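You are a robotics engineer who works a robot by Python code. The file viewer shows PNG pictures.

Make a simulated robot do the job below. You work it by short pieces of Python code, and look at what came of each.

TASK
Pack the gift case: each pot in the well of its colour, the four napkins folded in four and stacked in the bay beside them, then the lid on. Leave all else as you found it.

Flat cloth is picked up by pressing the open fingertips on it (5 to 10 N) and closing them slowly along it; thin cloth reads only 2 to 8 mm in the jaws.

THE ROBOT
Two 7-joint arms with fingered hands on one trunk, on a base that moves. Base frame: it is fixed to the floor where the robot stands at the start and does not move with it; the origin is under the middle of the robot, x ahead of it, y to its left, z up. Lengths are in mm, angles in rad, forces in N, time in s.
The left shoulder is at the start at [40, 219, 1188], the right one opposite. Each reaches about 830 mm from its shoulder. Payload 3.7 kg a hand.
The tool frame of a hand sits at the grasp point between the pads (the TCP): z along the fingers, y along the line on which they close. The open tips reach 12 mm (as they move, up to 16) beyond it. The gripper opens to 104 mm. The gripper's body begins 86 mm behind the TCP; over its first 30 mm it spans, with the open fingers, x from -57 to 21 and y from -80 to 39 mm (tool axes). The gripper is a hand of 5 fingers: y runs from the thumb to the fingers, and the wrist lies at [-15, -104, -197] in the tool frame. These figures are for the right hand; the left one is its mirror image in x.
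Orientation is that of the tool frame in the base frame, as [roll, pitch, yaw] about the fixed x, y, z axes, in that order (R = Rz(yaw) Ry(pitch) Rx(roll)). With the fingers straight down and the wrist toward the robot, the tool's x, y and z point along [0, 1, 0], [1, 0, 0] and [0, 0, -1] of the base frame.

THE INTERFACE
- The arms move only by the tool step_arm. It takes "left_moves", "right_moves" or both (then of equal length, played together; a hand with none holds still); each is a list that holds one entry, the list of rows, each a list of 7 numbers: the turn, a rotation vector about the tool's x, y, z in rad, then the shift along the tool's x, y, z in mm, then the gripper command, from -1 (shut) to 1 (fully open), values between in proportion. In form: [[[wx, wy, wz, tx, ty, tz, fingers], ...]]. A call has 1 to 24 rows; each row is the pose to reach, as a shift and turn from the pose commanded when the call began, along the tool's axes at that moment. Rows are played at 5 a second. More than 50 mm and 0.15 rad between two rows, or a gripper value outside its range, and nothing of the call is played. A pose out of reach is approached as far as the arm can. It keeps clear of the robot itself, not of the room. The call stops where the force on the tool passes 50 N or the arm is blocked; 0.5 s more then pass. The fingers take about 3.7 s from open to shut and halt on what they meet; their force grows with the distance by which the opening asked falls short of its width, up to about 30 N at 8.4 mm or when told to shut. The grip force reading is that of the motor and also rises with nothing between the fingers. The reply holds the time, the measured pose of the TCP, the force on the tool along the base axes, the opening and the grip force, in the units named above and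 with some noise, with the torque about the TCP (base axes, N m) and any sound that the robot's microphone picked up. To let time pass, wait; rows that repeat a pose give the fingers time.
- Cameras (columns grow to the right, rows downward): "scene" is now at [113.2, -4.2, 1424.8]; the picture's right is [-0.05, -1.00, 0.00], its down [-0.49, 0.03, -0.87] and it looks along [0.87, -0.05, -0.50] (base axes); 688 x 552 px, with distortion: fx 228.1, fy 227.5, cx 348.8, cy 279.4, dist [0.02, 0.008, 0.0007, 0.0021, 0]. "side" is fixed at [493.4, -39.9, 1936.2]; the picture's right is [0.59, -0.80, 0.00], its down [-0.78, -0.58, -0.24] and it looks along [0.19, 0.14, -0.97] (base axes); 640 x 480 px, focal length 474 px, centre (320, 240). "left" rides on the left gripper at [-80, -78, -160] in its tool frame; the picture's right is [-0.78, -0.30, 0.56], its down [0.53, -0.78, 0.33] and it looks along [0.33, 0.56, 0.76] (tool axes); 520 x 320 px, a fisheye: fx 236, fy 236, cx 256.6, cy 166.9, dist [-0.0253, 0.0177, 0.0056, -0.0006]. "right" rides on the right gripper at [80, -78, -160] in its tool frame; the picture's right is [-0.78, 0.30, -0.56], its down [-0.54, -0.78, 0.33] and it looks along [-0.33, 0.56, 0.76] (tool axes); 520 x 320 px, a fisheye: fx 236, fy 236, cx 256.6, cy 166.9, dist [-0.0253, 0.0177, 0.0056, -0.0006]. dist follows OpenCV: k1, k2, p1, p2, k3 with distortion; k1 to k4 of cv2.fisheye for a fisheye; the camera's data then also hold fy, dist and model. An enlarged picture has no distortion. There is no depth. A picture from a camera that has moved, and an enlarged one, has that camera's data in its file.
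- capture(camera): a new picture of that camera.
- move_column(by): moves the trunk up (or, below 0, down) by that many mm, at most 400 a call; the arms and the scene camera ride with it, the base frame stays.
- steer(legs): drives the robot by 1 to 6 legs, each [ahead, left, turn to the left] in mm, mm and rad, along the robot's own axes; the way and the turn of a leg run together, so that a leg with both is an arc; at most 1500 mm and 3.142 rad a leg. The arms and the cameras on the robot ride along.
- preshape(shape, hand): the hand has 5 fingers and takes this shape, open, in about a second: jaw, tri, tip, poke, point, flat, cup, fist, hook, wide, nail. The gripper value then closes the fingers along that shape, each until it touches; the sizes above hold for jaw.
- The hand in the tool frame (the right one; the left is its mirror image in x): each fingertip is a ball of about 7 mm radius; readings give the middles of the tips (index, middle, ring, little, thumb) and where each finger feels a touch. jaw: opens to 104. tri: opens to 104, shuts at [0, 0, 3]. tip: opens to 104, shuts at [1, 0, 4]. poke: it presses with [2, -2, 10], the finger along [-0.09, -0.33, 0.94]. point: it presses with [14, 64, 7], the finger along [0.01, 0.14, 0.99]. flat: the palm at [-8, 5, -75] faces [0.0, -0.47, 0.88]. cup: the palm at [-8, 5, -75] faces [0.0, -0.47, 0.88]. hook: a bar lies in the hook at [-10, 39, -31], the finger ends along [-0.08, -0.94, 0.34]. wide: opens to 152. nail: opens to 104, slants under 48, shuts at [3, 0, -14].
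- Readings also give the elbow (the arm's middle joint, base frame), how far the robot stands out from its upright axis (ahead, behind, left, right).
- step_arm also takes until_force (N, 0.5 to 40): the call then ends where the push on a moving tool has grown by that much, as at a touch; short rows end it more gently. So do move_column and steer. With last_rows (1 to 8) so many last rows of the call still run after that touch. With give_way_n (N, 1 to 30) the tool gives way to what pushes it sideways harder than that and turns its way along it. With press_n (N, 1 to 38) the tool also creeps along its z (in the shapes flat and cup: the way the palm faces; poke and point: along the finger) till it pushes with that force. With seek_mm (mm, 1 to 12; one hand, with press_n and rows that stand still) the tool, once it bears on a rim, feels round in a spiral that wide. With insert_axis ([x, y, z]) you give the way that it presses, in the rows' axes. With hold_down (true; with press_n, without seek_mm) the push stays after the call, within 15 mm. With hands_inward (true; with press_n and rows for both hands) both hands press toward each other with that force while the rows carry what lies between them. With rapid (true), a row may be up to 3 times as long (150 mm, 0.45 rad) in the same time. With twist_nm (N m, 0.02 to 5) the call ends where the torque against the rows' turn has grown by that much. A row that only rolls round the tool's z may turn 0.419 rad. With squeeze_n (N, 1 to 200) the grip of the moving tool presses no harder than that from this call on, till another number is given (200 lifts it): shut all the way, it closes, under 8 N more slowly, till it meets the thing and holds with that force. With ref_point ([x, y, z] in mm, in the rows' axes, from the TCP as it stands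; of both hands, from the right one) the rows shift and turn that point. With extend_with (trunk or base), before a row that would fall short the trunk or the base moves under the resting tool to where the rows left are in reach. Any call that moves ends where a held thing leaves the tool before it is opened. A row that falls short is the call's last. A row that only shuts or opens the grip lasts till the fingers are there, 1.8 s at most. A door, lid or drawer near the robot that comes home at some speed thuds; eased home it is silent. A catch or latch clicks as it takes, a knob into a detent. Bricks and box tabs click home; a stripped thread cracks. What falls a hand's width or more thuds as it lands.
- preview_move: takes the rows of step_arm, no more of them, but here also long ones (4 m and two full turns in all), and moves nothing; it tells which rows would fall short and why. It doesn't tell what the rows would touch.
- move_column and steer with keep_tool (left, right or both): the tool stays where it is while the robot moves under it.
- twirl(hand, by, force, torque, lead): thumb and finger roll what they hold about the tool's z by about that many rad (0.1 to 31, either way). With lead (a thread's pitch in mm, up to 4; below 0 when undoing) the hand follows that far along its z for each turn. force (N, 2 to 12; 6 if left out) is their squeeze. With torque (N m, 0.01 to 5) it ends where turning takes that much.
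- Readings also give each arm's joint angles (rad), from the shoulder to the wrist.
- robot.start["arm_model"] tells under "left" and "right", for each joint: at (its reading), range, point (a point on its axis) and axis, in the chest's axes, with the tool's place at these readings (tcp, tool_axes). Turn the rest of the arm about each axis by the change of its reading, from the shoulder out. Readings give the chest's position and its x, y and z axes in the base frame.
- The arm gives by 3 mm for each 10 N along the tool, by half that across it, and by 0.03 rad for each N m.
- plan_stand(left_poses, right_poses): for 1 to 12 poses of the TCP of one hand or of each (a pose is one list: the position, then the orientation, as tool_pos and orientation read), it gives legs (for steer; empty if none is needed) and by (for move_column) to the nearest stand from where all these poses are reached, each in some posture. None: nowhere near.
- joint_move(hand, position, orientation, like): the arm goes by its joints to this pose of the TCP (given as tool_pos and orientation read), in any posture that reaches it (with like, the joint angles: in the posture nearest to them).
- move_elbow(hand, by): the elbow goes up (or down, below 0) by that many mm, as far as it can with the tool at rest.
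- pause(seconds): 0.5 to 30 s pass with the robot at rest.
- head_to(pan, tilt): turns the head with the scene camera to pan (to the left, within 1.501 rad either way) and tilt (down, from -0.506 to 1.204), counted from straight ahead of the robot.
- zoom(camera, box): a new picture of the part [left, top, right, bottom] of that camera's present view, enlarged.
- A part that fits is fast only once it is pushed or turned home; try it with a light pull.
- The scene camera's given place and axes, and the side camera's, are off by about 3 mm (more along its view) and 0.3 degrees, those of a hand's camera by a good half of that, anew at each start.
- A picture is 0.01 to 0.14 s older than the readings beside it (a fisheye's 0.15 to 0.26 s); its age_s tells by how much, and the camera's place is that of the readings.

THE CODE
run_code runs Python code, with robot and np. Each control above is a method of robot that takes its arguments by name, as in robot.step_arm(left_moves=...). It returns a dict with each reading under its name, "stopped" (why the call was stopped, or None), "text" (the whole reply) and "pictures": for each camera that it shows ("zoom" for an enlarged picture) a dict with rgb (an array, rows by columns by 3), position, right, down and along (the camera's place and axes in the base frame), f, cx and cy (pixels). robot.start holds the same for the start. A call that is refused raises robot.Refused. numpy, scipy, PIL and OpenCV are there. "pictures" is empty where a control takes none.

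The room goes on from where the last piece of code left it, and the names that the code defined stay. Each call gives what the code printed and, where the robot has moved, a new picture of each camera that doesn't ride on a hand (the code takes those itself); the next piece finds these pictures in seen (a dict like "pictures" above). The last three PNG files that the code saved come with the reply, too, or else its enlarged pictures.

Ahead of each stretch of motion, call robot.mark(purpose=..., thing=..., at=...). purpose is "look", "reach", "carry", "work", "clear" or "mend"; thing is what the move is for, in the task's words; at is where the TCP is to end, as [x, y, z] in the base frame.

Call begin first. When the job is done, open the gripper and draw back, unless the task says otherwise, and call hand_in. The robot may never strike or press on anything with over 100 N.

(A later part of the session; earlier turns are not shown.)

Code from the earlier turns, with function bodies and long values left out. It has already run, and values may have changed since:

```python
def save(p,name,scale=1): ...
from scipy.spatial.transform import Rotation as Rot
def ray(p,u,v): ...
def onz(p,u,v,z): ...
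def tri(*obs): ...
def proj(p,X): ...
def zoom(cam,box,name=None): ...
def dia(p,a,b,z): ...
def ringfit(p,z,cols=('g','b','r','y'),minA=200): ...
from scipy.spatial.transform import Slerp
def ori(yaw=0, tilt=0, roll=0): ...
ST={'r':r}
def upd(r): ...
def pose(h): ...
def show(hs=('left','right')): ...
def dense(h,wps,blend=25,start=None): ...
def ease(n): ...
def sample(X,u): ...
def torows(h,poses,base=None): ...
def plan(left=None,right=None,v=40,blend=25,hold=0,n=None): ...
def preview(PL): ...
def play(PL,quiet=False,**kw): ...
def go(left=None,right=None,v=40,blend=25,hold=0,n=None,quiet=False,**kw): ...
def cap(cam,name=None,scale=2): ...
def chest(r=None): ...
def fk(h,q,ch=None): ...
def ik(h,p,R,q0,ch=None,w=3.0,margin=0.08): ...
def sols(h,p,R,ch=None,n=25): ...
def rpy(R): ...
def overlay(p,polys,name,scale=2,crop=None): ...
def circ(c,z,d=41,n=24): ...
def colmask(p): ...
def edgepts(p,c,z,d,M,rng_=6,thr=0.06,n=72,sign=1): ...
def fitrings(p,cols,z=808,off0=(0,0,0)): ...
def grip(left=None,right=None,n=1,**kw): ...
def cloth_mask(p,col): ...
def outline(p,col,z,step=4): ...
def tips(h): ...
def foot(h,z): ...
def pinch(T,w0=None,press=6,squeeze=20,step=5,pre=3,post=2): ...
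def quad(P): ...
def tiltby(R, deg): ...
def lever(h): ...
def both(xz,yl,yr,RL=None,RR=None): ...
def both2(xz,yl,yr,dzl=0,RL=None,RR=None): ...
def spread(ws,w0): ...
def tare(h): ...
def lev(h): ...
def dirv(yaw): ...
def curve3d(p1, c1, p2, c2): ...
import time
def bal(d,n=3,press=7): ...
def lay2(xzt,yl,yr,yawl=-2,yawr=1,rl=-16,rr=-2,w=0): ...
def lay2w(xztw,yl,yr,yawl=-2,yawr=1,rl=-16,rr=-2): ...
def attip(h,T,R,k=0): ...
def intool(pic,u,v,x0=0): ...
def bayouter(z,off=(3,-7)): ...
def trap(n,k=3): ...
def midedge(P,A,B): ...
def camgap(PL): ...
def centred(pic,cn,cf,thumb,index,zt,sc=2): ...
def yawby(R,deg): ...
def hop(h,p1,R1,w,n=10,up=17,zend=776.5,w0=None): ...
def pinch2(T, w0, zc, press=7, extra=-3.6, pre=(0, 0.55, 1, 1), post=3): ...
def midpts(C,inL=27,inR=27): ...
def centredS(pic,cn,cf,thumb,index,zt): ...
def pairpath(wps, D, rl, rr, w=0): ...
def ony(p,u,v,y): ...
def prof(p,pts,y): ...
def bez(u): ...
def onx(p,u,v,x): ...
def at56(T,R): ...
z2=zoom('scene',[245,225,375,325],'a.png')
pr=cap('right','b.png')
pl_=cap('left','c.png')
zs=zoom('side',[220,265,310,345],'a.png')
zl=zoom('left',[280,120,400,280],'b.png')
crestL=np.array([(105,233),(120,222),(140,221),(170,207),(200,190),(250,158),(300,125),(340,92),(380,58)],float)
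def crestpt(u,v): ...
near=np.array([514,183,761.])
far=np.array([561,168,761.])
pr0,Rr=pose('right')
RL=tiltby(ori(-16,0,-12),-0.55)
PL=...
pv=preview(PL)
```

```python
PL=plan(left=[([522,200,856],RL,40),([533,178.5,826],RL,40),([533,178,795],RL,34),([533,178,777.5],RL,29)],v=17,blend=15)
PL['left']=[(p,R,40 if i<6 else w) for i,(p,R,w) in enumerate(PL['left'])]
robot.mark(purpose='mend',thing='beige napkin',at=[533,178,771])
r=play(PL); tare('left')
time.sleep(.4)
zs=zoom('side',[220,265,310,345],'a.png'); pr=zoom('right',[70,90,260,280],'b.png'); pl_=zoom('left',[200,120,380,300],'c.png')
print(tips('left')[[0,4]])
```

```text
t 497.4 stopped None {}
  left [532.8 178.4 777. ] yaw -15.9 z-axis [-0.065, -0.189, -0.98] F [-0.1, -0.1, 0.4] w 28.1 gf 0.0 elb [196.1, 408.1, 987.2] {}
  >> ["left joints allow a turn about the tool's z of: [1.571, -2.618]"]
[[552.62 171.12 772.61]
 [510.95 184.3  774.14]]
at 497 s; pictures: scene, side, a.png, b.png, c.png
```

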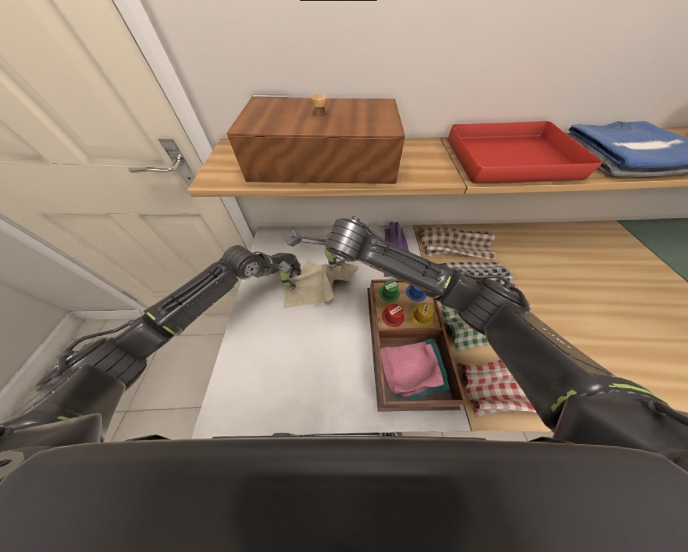

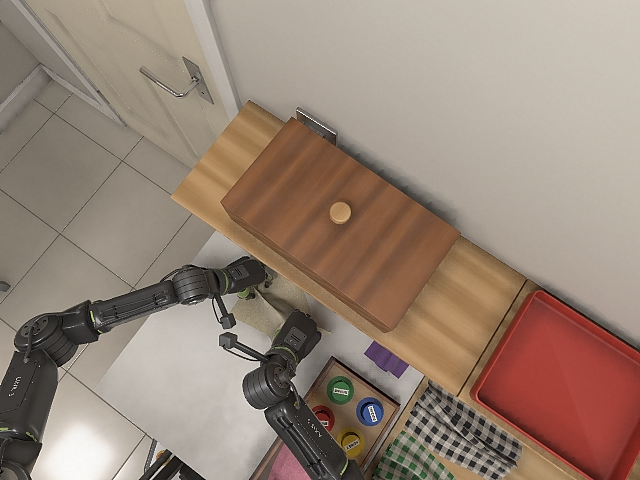

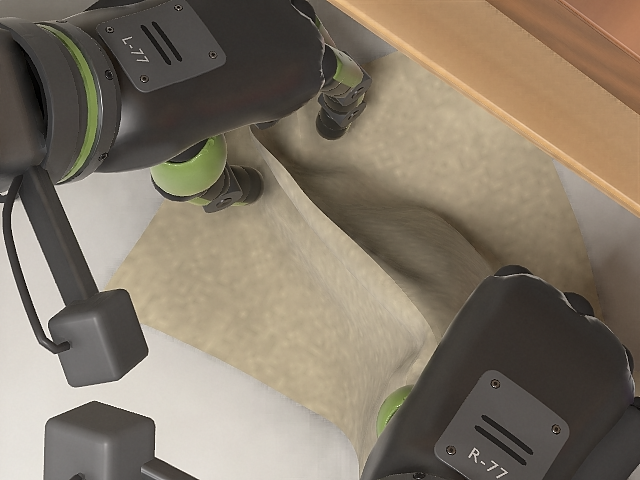

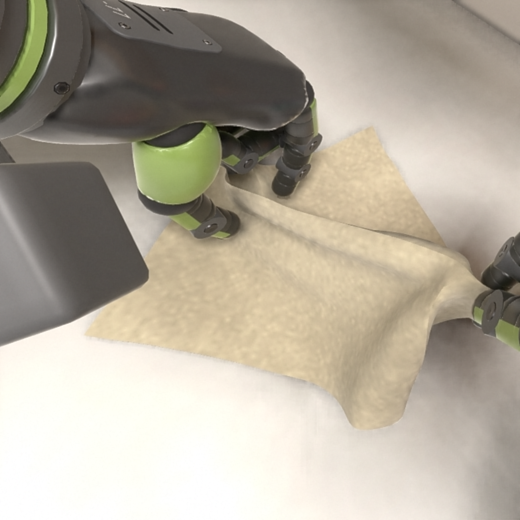

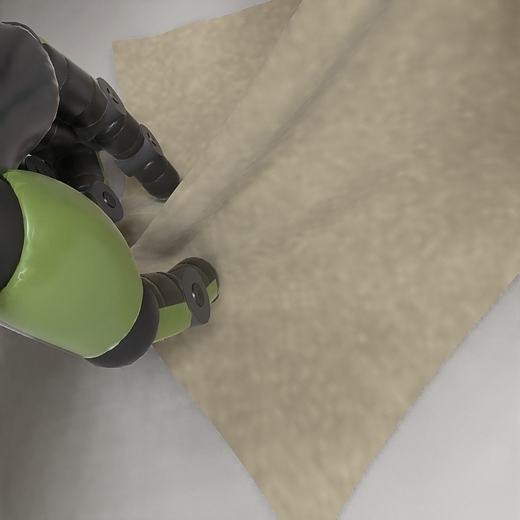

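```python
pl0,Rl=pose('left')
rows=[(np.r_[pl0[:2],z],Rl,29) for z in (773,770.2,769.3,769.3)]
r=play({'left':rows},press_n=6); l=lev('left'); print(l)
pl0,Rl=pose('left'); d=float(np.clip(l[1]*0.02,-0.5,0.5))
R2=tiltby(Rl,d)
r=play({'left':[(pl0,R2,29)]+[(pl0,R2,0)]*9},press_n=6,squeeze_n=12); print(lev('left'),ST['r']['left_fingertips'])
time.sleep(.5)
zs=zoom('side',[220,265,310,345],'a.png'); pr=zoom('right',[110,110,230,230],'b.png'); pl_=zoom('left',[200,120,380,300],'c.png')
```

```text
t 498.7 stopped None {}
  left [533.9 178.2 771. ] yaw -15.9 z-axis [-0.063, -0.19, -0.98] F [0.0, 0.6, 7.1] w 31.3 gf 2.2 elb [196.2, 406.1, 984.0] {'left_touch': [[5.2, 22.2, 11.5], None, None, None, [4.9, -24.4, 10.5]]}
  >> ["left joints allow a turn about the tool's z of: [1.571, -2.618]"]
(6.7, 17.5)
t 501.2 stopped None {}
  left [533.8 178.1 769.6] yaw -15.8 z-axis [-0.057, -0.195, -0.979] F [-1.4, 0.4, 6.9] w 9.6 gf 12.4 elb [193.8, 405.9, 984.0] {'left_touch': [None, None, None, None, [5.1, -8.2, 10.0]]}
  >> ["left joints allow a turn about the tool's z of: [1.571, -2.618]"]
(5.6, -1.0) [[-1.7, 6.9, 2.7], [8.5, -1.8, -58.7], [25.4, -5.6, -65.1], [36.9, -5.2, -70.7], [-1.0, -8.4, 0.9]]
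at 501 s; pictures: scene, side, a.png, b.png, c.png
```

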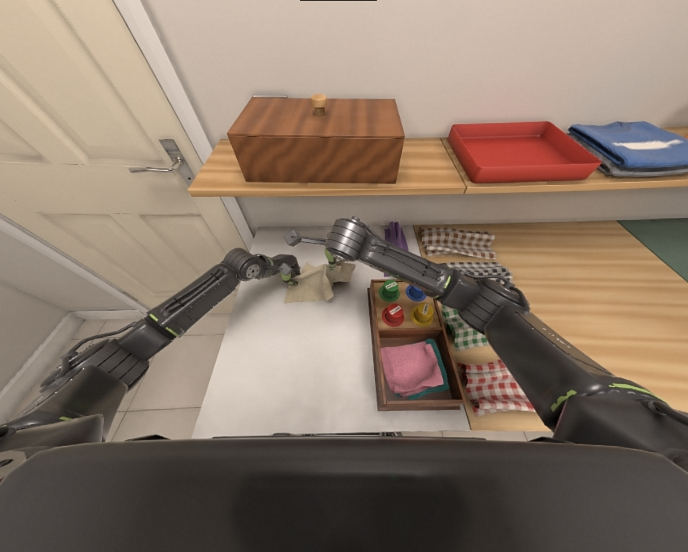

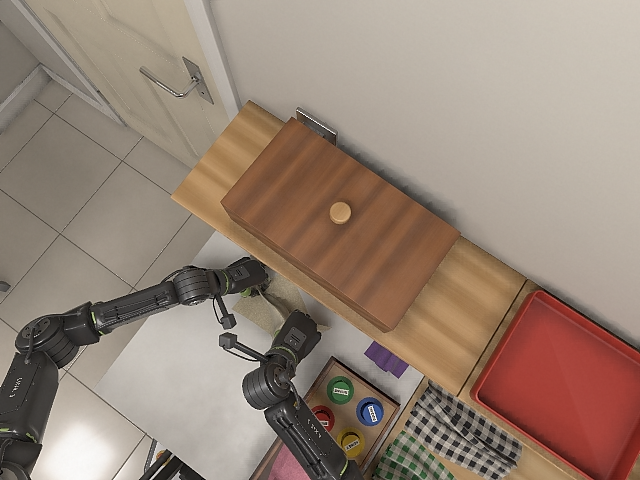

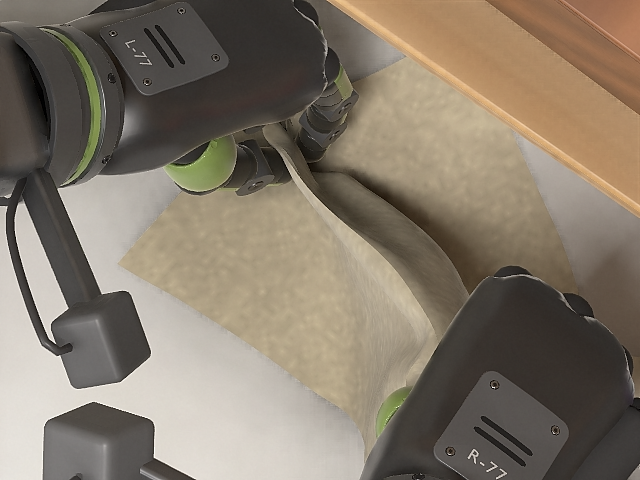

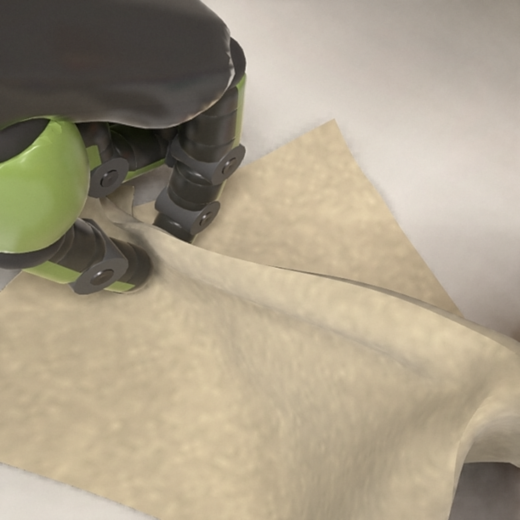

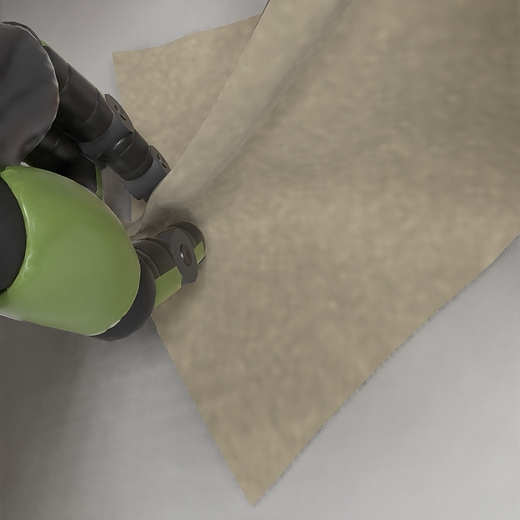

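```python
pl0,Rl=pose('left'); pr0,Rr=pose('right')
v0=pl0-pr0; r0=np.linalg.norm(v0); v1=np.array([-2,187,4.])
S=Slerp([0,1],Rot.from_matrix([Rl,ori(-1,0,-12)]))
rows=[]
for u in ease(13):
    v=(1-u)*v0/r0+u*v1/np.linalg.norm(v1); v*=(r0+(186-r0)*min(1,u*4))/np.linalg.norm(v)
    rows.append((pr0+v,S(u).as_matrix(),0))
PL=dict(left=rows); pv=preview(PL); print(camgap(dict(left=rows,right=[(pr0,Rr,0)]*13)),pv[:30])
robot.mark(purpose='work',thing='beige napkin',at=rows[-1][0].tolist())
r=play(PL,squeeze_n=13)
time.sleep(.4)
z2=zoom('scene',[245,225,375,325],'a.png'); zs=zoom('side',[200,250,320,360],'b.png'); pl_=cap('left','c.png')
```

```text
[133. 128. 122. 115. 109. 104.  98.  94.  89.  86.  84.  83.  83.] every row is in reach
left fin
t 504.2 stopped None {}
  left [502.5 229.2 897.7] yaw -1.3 z-axis [-0.003, -0.209, -0.978] F [-0.2, -0.2, 0.0] w 7.5 gf 5.6 elb [169.2, 461.0, 1028.3] {}
  >> ["left joints allow a turn about the tool's z of: [3.316, -2.269]"]
at 505 s; pictures: scene, side, a.png, b.png, c.png
```

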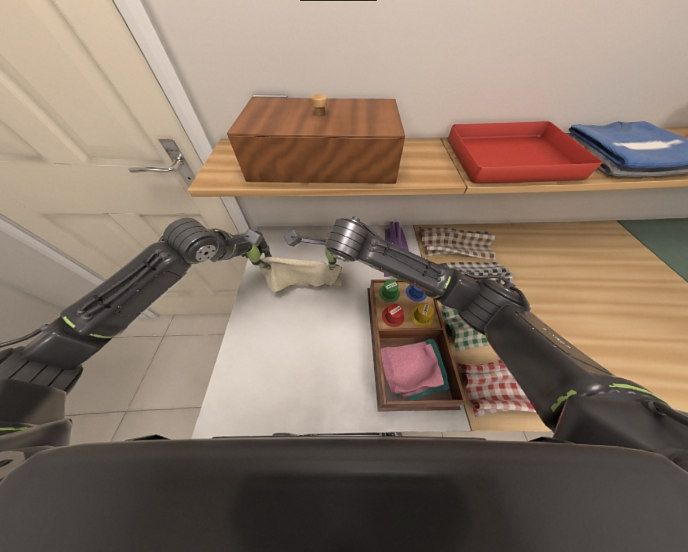

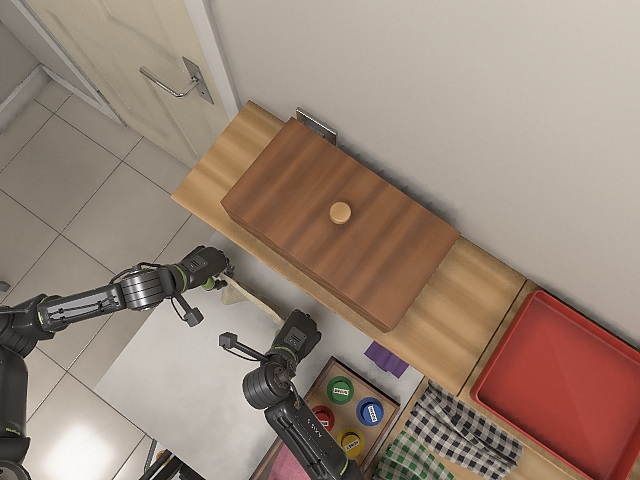

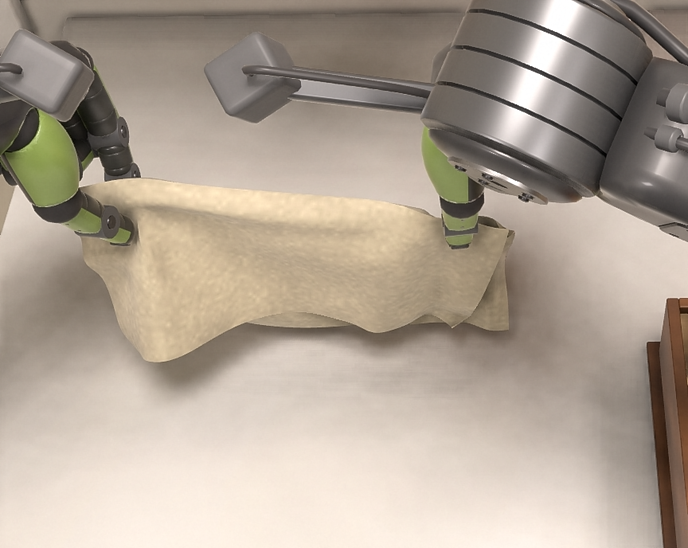

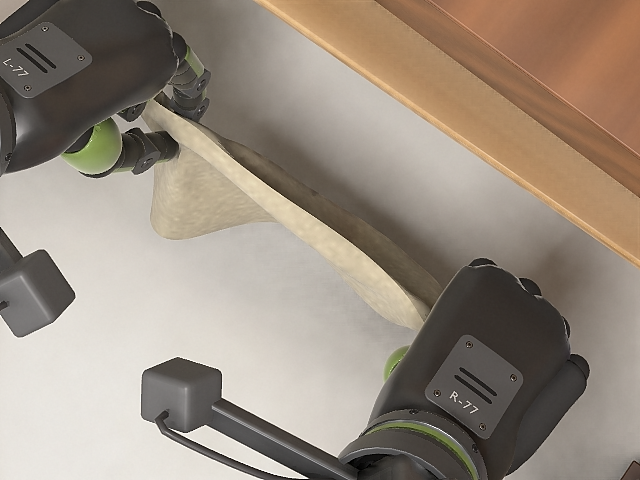

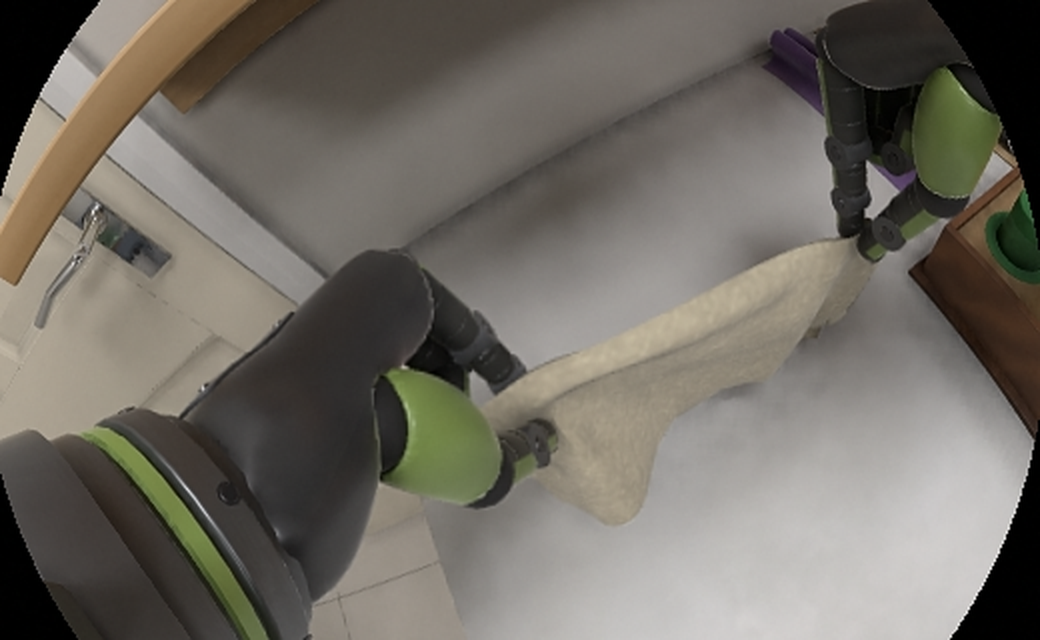

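```python
pl0,Rl=pose('left'); pr0,Rr=pose('right'); D=np.linalg.norm((pl0-pr0)[:2]); print(D)
wp=pairpath([(488,136,882,0,0),(468,136,864,0,3),(392,136,794,0,17),(372,136,783,0,20),(345,136,780,0,21)],D+0.5,-12,7)
PL=plan(**wp,v=15,blend=15); pv=preview(PL); print(len(PL['left']),camgap(PL).min(),pv[:30])
robot.mark(purpose='work',thing='beige napkin',at=[345,136,780])
r=play(PL,squeeze_n=14)
time.sleep(.3)
zs=zoom('side',[150,270,300,420],'a.png'); z2=zoom('scene',[240,275,365,370],'b.png'); pl_=cap('left','c.png')
```

```text
186.6241141974959
16 82.0 every row is in reach
left fin
t 509.2 stopped None {}
  left [345.2 228.6 780.8] yaw -0.0 z-axis [0.346, -0.206, -0.915] F [-0.3, 0.1, 0.2] w 7.0 gf 6.6 elb [-33.0, 467.0, 1005.1] {}
  right [344.5  42.3 780.6] yaw 0.2 z-axis [0.351, 0.119, -0.929] F [-0.2, 0.2, -0.4] w 0.0 gf 14.0 elb [201.0, -289.9, 925.0] {}
  >> ["left joints allow a turn about the tool's z of: [5.236, -2.094]", "right joints allow a turn about the tool's z of: [1.047, -2.269]"]
at 509 s; pictures: scene, side, a.png, b.png, c.png
```

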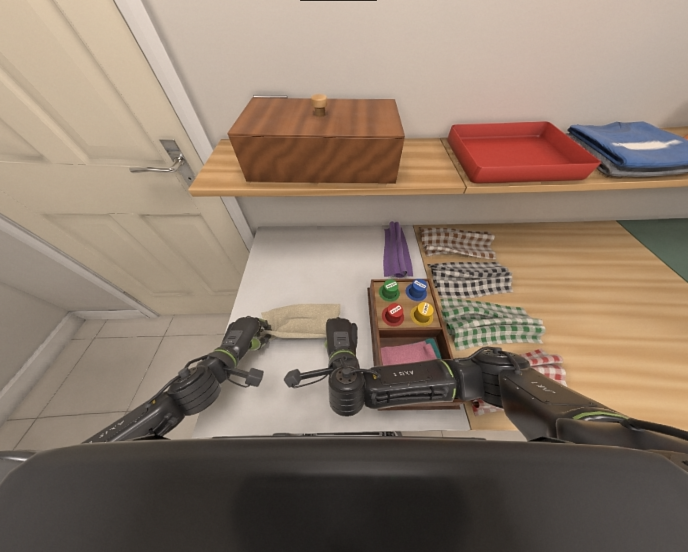

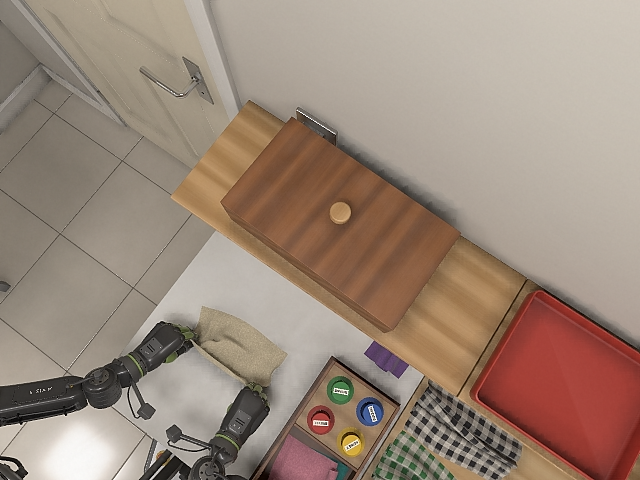

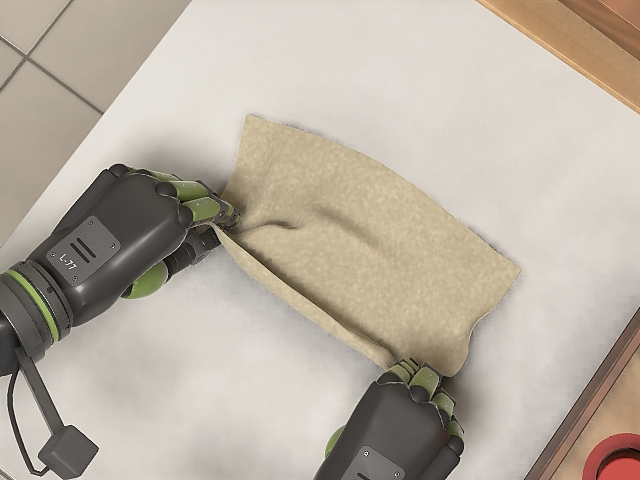

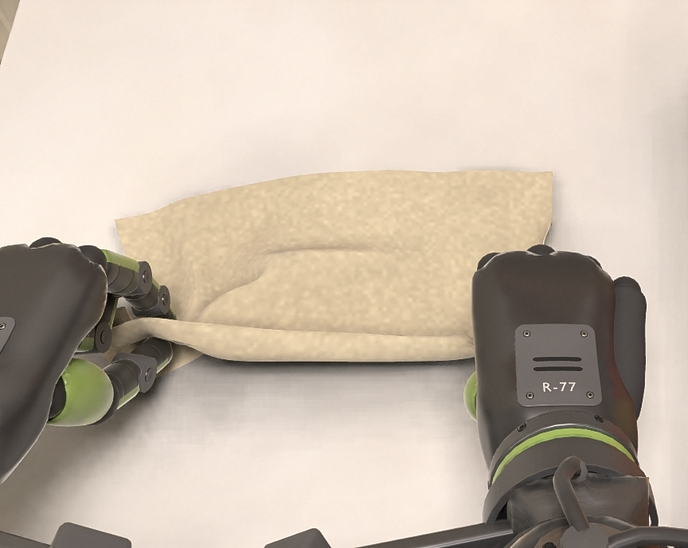

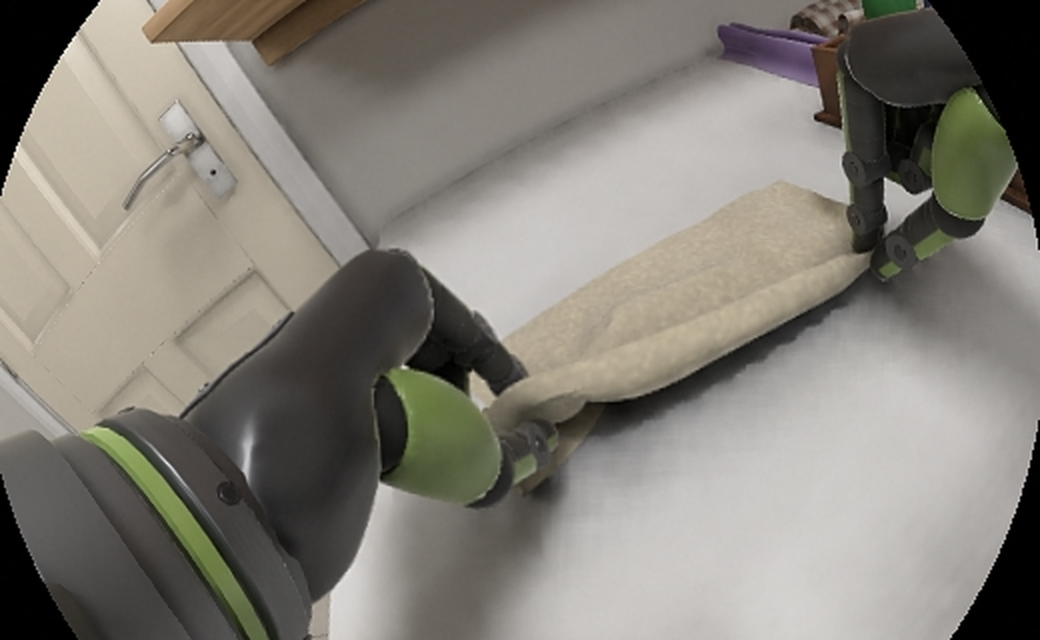

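```python
za=zoom('left',[225,160,335,270],'a.png'); zb=zoom('scene',[250,310,295,350],'b.png'); pr=cap('right','c.png')
for n,(u,v) in dict(TL=(115,219),TR=(553,172),Tm=(340,172),bump=(300,247)).items(): print('scene',n,onz(z2,u,v,758).round(1))
```

```text
scene TL [420.2 272.4 758. ]
scene TR [450.9  27.9 758. ]
scene Tm [450.6 150.1 758. ]
scene bump [403.2 166.4 758. ]
at 509 s; pictures: a.png, b.png, c.png
```

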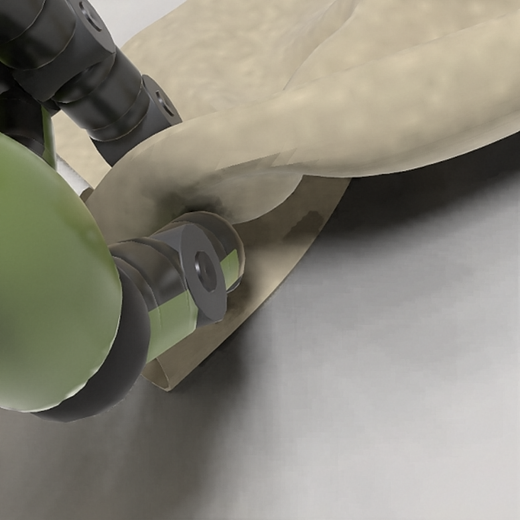

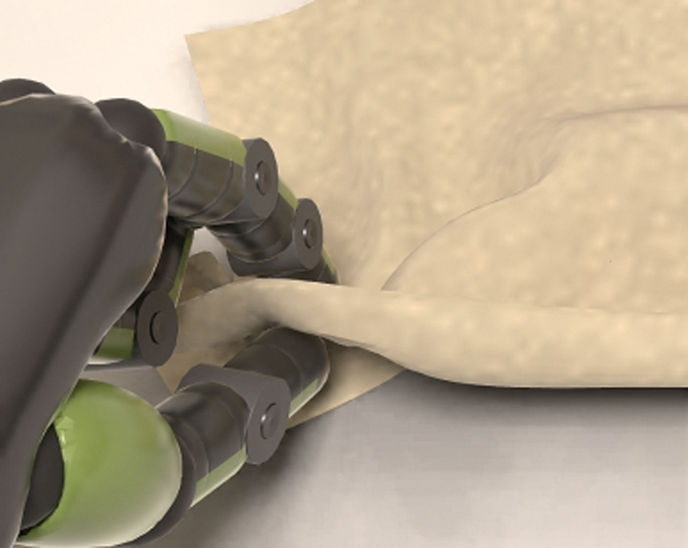

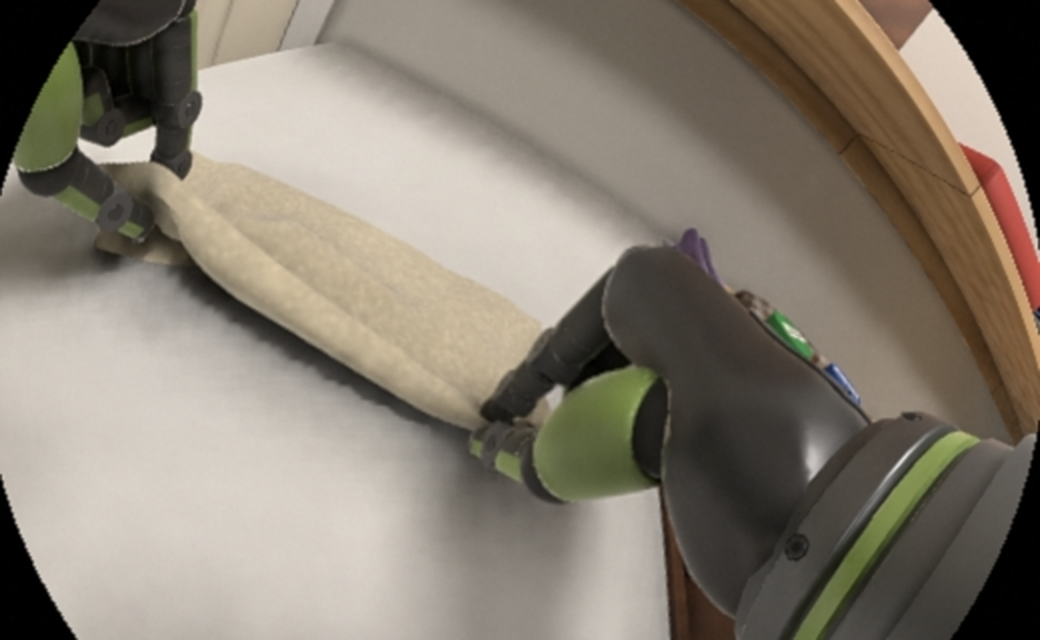

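```python
wp=pairpath([(355,136,815,0,13),(362,136,860,0,3),(362,136,896,0,-3)],186.8,-12,7)
PL=plan(**wp,v=15,blend=15); pv=preview(PL); print(len(PL['left']),camgap(PL).min(),pv[:200])
if pv.startswith('every'):
    robot.mark(purpose='mend',thing='beige napkin',at=[362,136,896])
    r=play(PL,squeeze_n=14)
time.sleep(.4)
zs=zoom('side',[150,270,300,420],'a.png'); z2=zoom('scene',[235,270,370,370],'b.png'); pr=cap('right','c.png')
```

```text
11 81.0 every row is in reach
left fingertips at the last pose, as now bent (base frame): [[368.0, 227.0, 893.0], [362.0, 250.0, 952.0], [360.0, 268.0, 956.0], [359.0, 280.0, 958.0], [353.0, 228.0, 895.0]]
ri
t 512.4 stopped None {}
  left [361.5 229.3 895.5] yaw 0.3 z-axis [-0.046, -0.207, -0.977] F [-0.2, -0.1, 0.0] w 7.0 gf 6.6 elb [81.1, 509.9, 1068.0] {}
  right [361.7  42.5 896.1] yaw -0.2 z-axis [-0.044, 0.127, -0.991] F [-0.6, 0.6, -0.4] w 0.0 gf 14.0 elb [264.0, -262.8, 967.0] {}
  >> ["left joints allow a turn about the tool's z of: [4.014, -1.745]", "right joints allow a turn about the tool's z of: [0.175, -4.538]"]
at 513 s; pictures: scene, side, a.png, b.png, c.png
```

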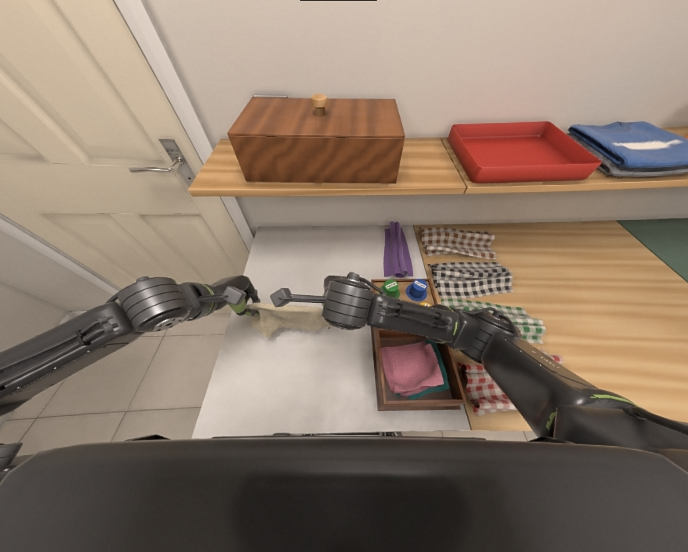

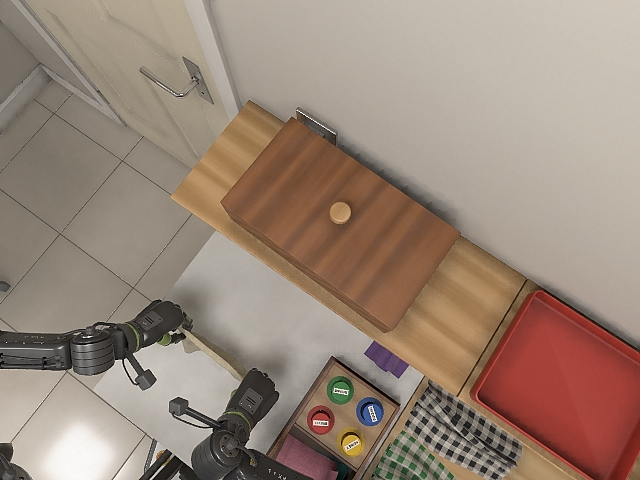

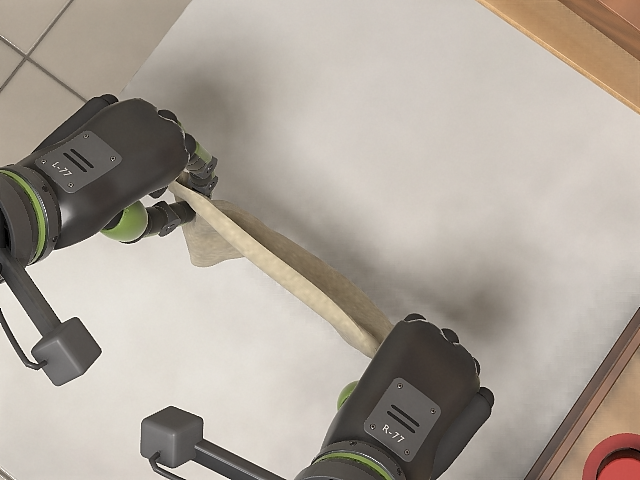

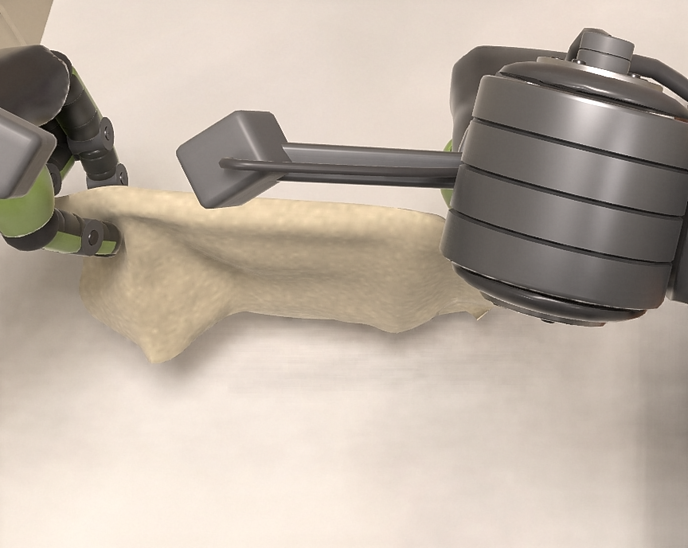

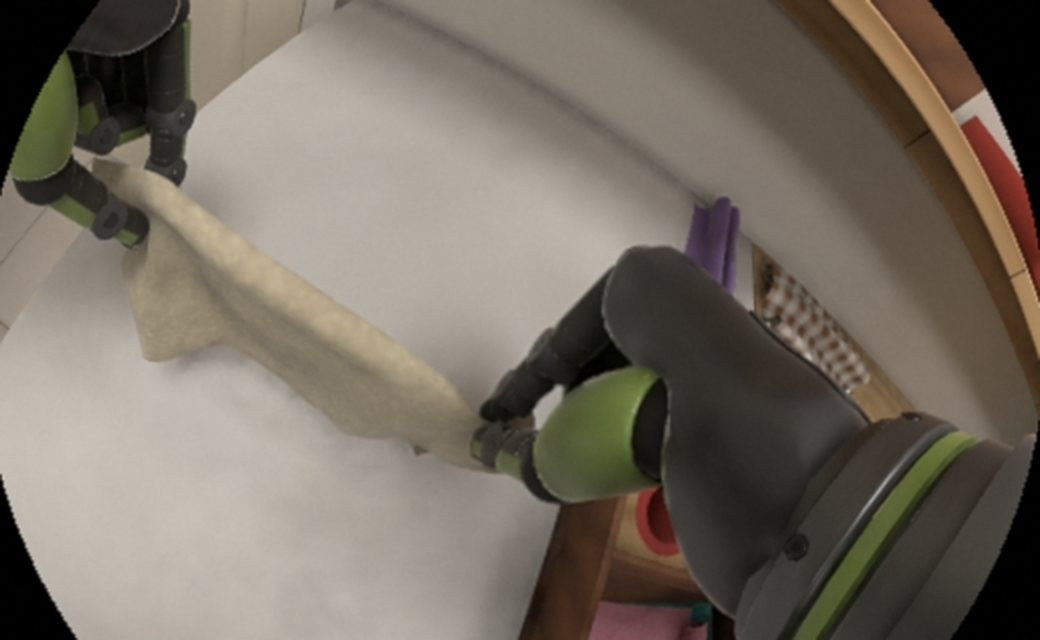

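```python
za=zoom('scene',[240,298,288,343],'a.png'); zb=zoom('left',[200,170,340,310],'b.png'); zc=zoom('side',[180,315,235,365],'c.png')
print('cone tip',tri((z2,160,362),(pr,152/2,360/2)),tri((z2,160,362),(zs,196,266)))
print('crest end',tri((z2,57,198),(pr,92/2,162/2)))
print(proj(z2,np.array([[355,265,795.],[355,250,795.],[340,240,800]])))
```

```text
cone tip (array([325.82, 221.96, 794.89]), array([2.67, 2.67])) (array([316.46, 212.43, 822.06]), array([2.11, 2.11]))
crest end (array([355.49, 240.98, 921.91]), array([0.47, 0.47]))
[[ 97.1  311.98]
 [124.61 312.04]
 [133.95 334.5 ]]
at 513 s; pictures: a.png, b.png, c.png
```

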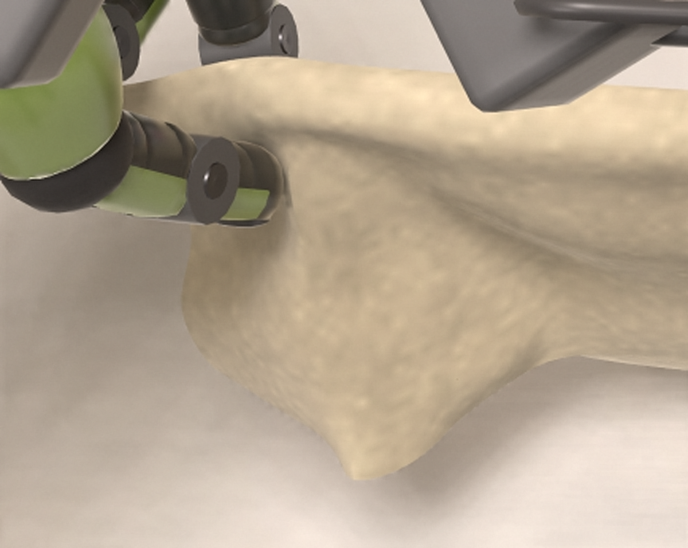

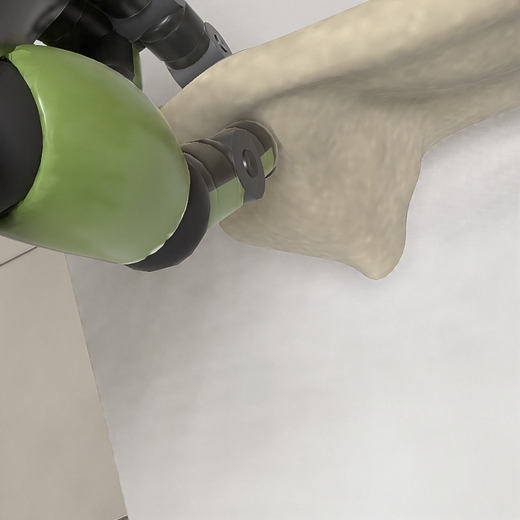

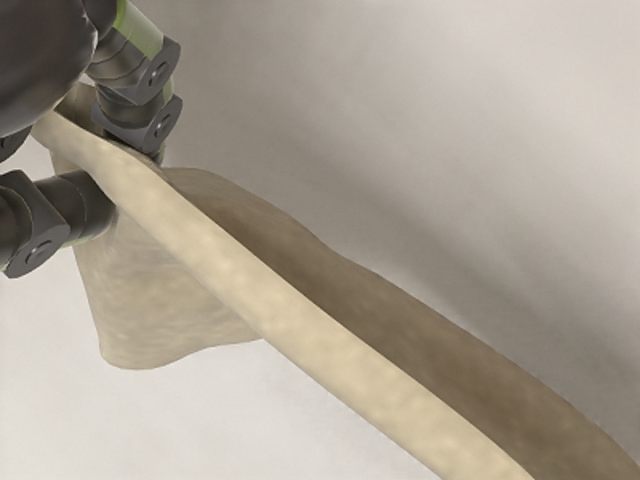

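```python
wp=pairpath([(378,136,880,0,-4),(398,136,862,0,-6),(468,136,796,0,-15),(488,136,784,0,-18),(506,136,781,0,-19)],187,-12,7)
PL=plan(**wp,v=15,blend=15); pv=preview(PL); print(len(PL['left']),camgap(PL).min(),pv[:200])
if pv.startswith('every'):
    robot.mark(purpose='work',thing='beige napkin',at=[506,136,781])
    r=play(PL,squeeze_n=14)
time.sleep(.4)
z2=zoom('scene',[245,255,365,350],'a.png'); pl_=cap('left','b.png'); pr=cap('right','c.png')
```

```text
15 82.0 every row is in reach
left fingertips at the last pose, as now bent (base frame): [[511.0, 227.0, 777.0], [522.0, 250.0, 835.0], [521.0, 268.0, 839.0], [521.0, 281.0, 842.0], [497.0, 228.0, 783.0]]
ri
t 516.8 stopped None {}
  left [505.3 229.3 781.6] yaw -0.3 z-axis [-0.318, -0.206, -0.925] F [-0.1, -0.1, 0.1] w 7.0 gf 5.9 elb [200.1, 409.2, 990.8] {}
  right [505.9  42.8 780.3] yaw -0.0 z-axis [-0.322, 0.118, -0.939] F [-1.3, 0.8, -0.4] w 0.0 gf 14.2 elb [286.0, -227.1, 988.1] {}
  >> ["left joints allow a turn about the tool's z of: [1.571, -1.92]", "right joints allow a turn about the tool's z of: [1.047, -1.571]"]
at 517 s; pictures: scene, side, a.png, b.png, c.png
```

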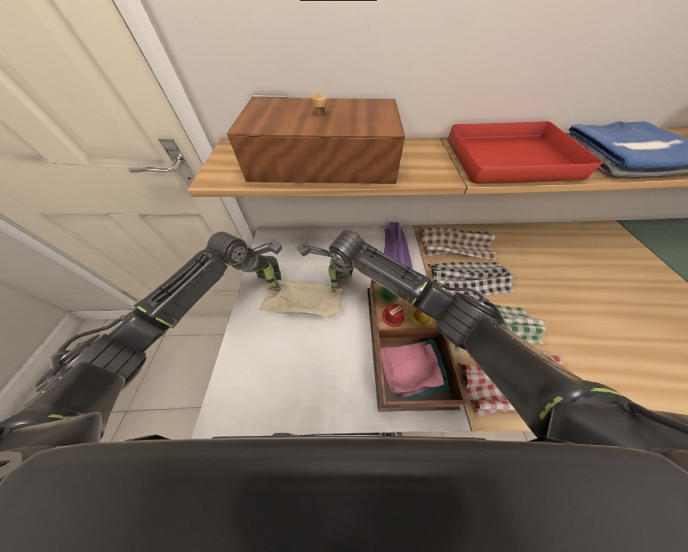

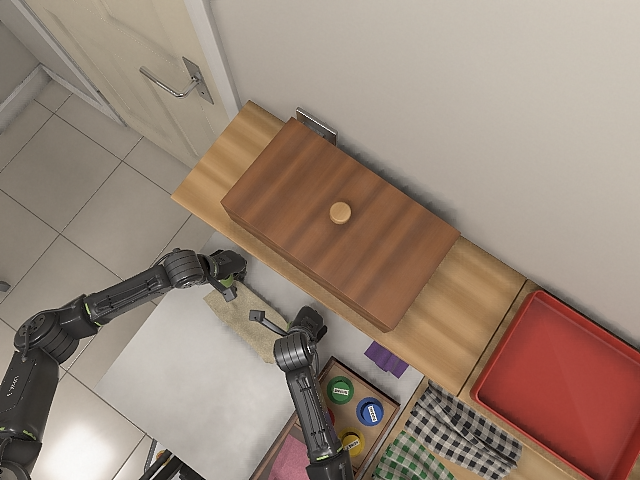

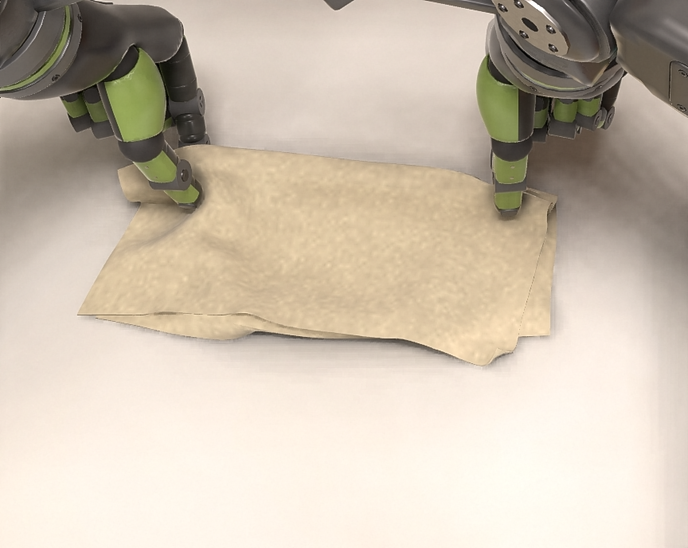

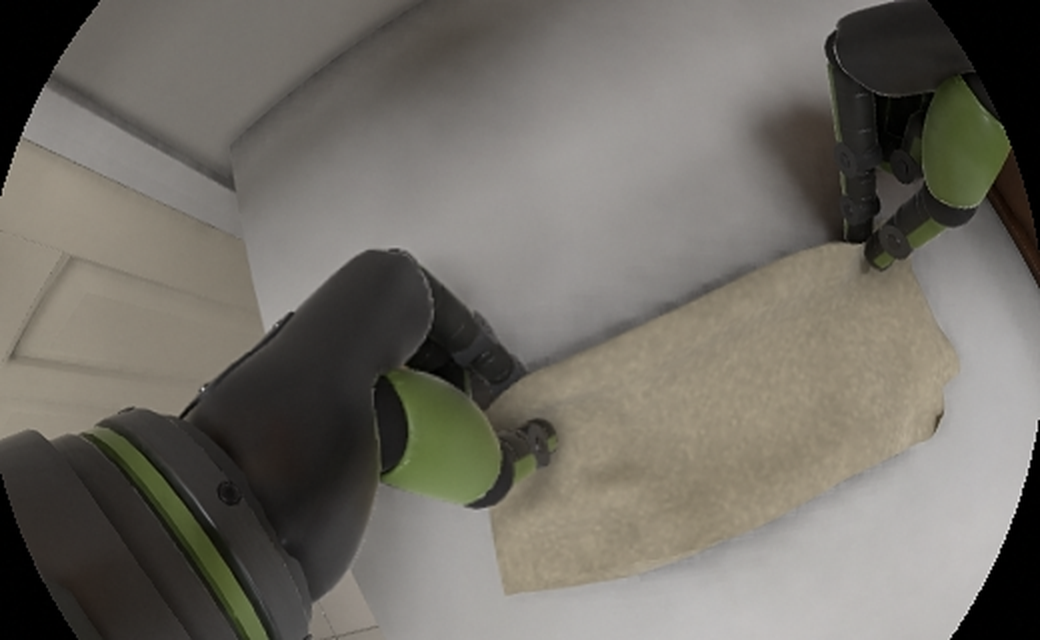

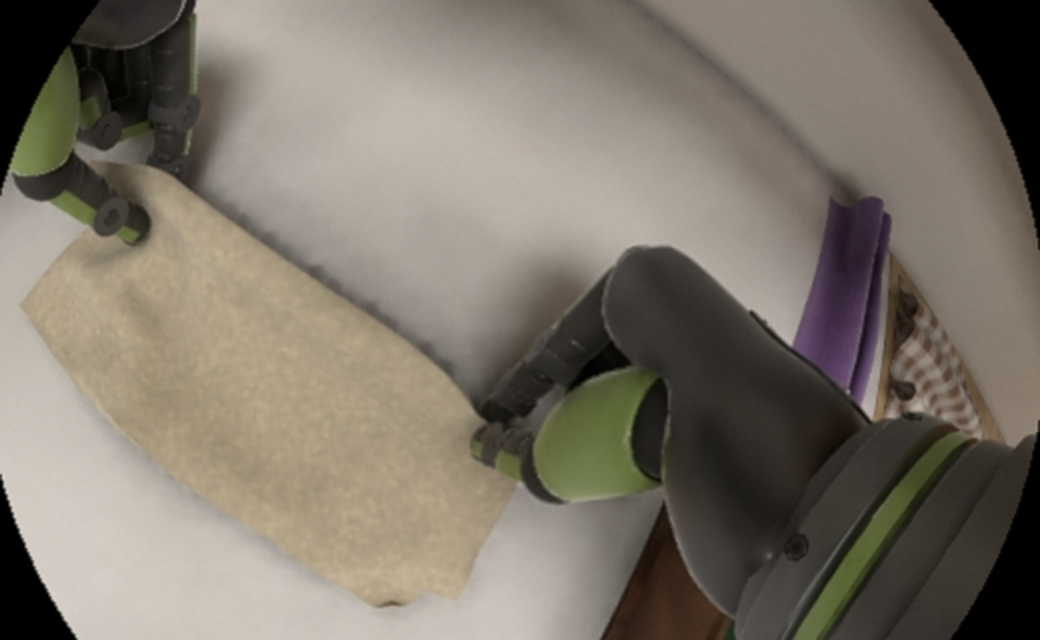

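```python
rows=[(506,781.3,-19,8),(510,781.3,-19,16),(516,781,-18,22),(526,780.5,-16,24),(538,780,-14,24),(550,781,-12,24),(557,790,-8,24),(558,804,-4,24),(554,818,0,24)]
PL=lay2w(rows,229.3,42.8,yawl=0,yawr=0,rl=-12,rr=7)
PL={h:[(np.array(p,float),R,w) for p,R,w in v] for h,v in PL.items()}
pv=preview(PL); print(pv[:30])
robot.mark(purpose='clear',thing='beige napkin',at=[554,136,818])
r=play(PL)
time.sleep(.3)
z2=zoom('scene',[245,255,365,350],'a.png'); pl_=cap('left','b.png'); pr=cap('right','c.png')
```

```text
every row is in reach
left fin
t 519.4 stopped None {}
  left [553.6 230.  818.9] yaw 0.1 z-axis [-0.006, -0.204, -0.979] F [0.0, -0.1, 0.1] w 21.5 gf 0.1 elb [189.0, 419.1, 991.8] {}
  right [553.4  42.3 817.5] yaw 0.2 z-axis [-0.007, 0.12, -0.993] F [-0.8, 0.7, -0.6] w 24.6 gf 0.0 elb [287.9, -243.1, 991.8] {}
  >> ["left joints allow a turn about the tool's z of: [1.745, -2.443]", "right joints allow a turn about the tool's z of: [1.222, -1.92]"]
at 519 s; pictures: scene, side, a.png, b.png, c.png
```

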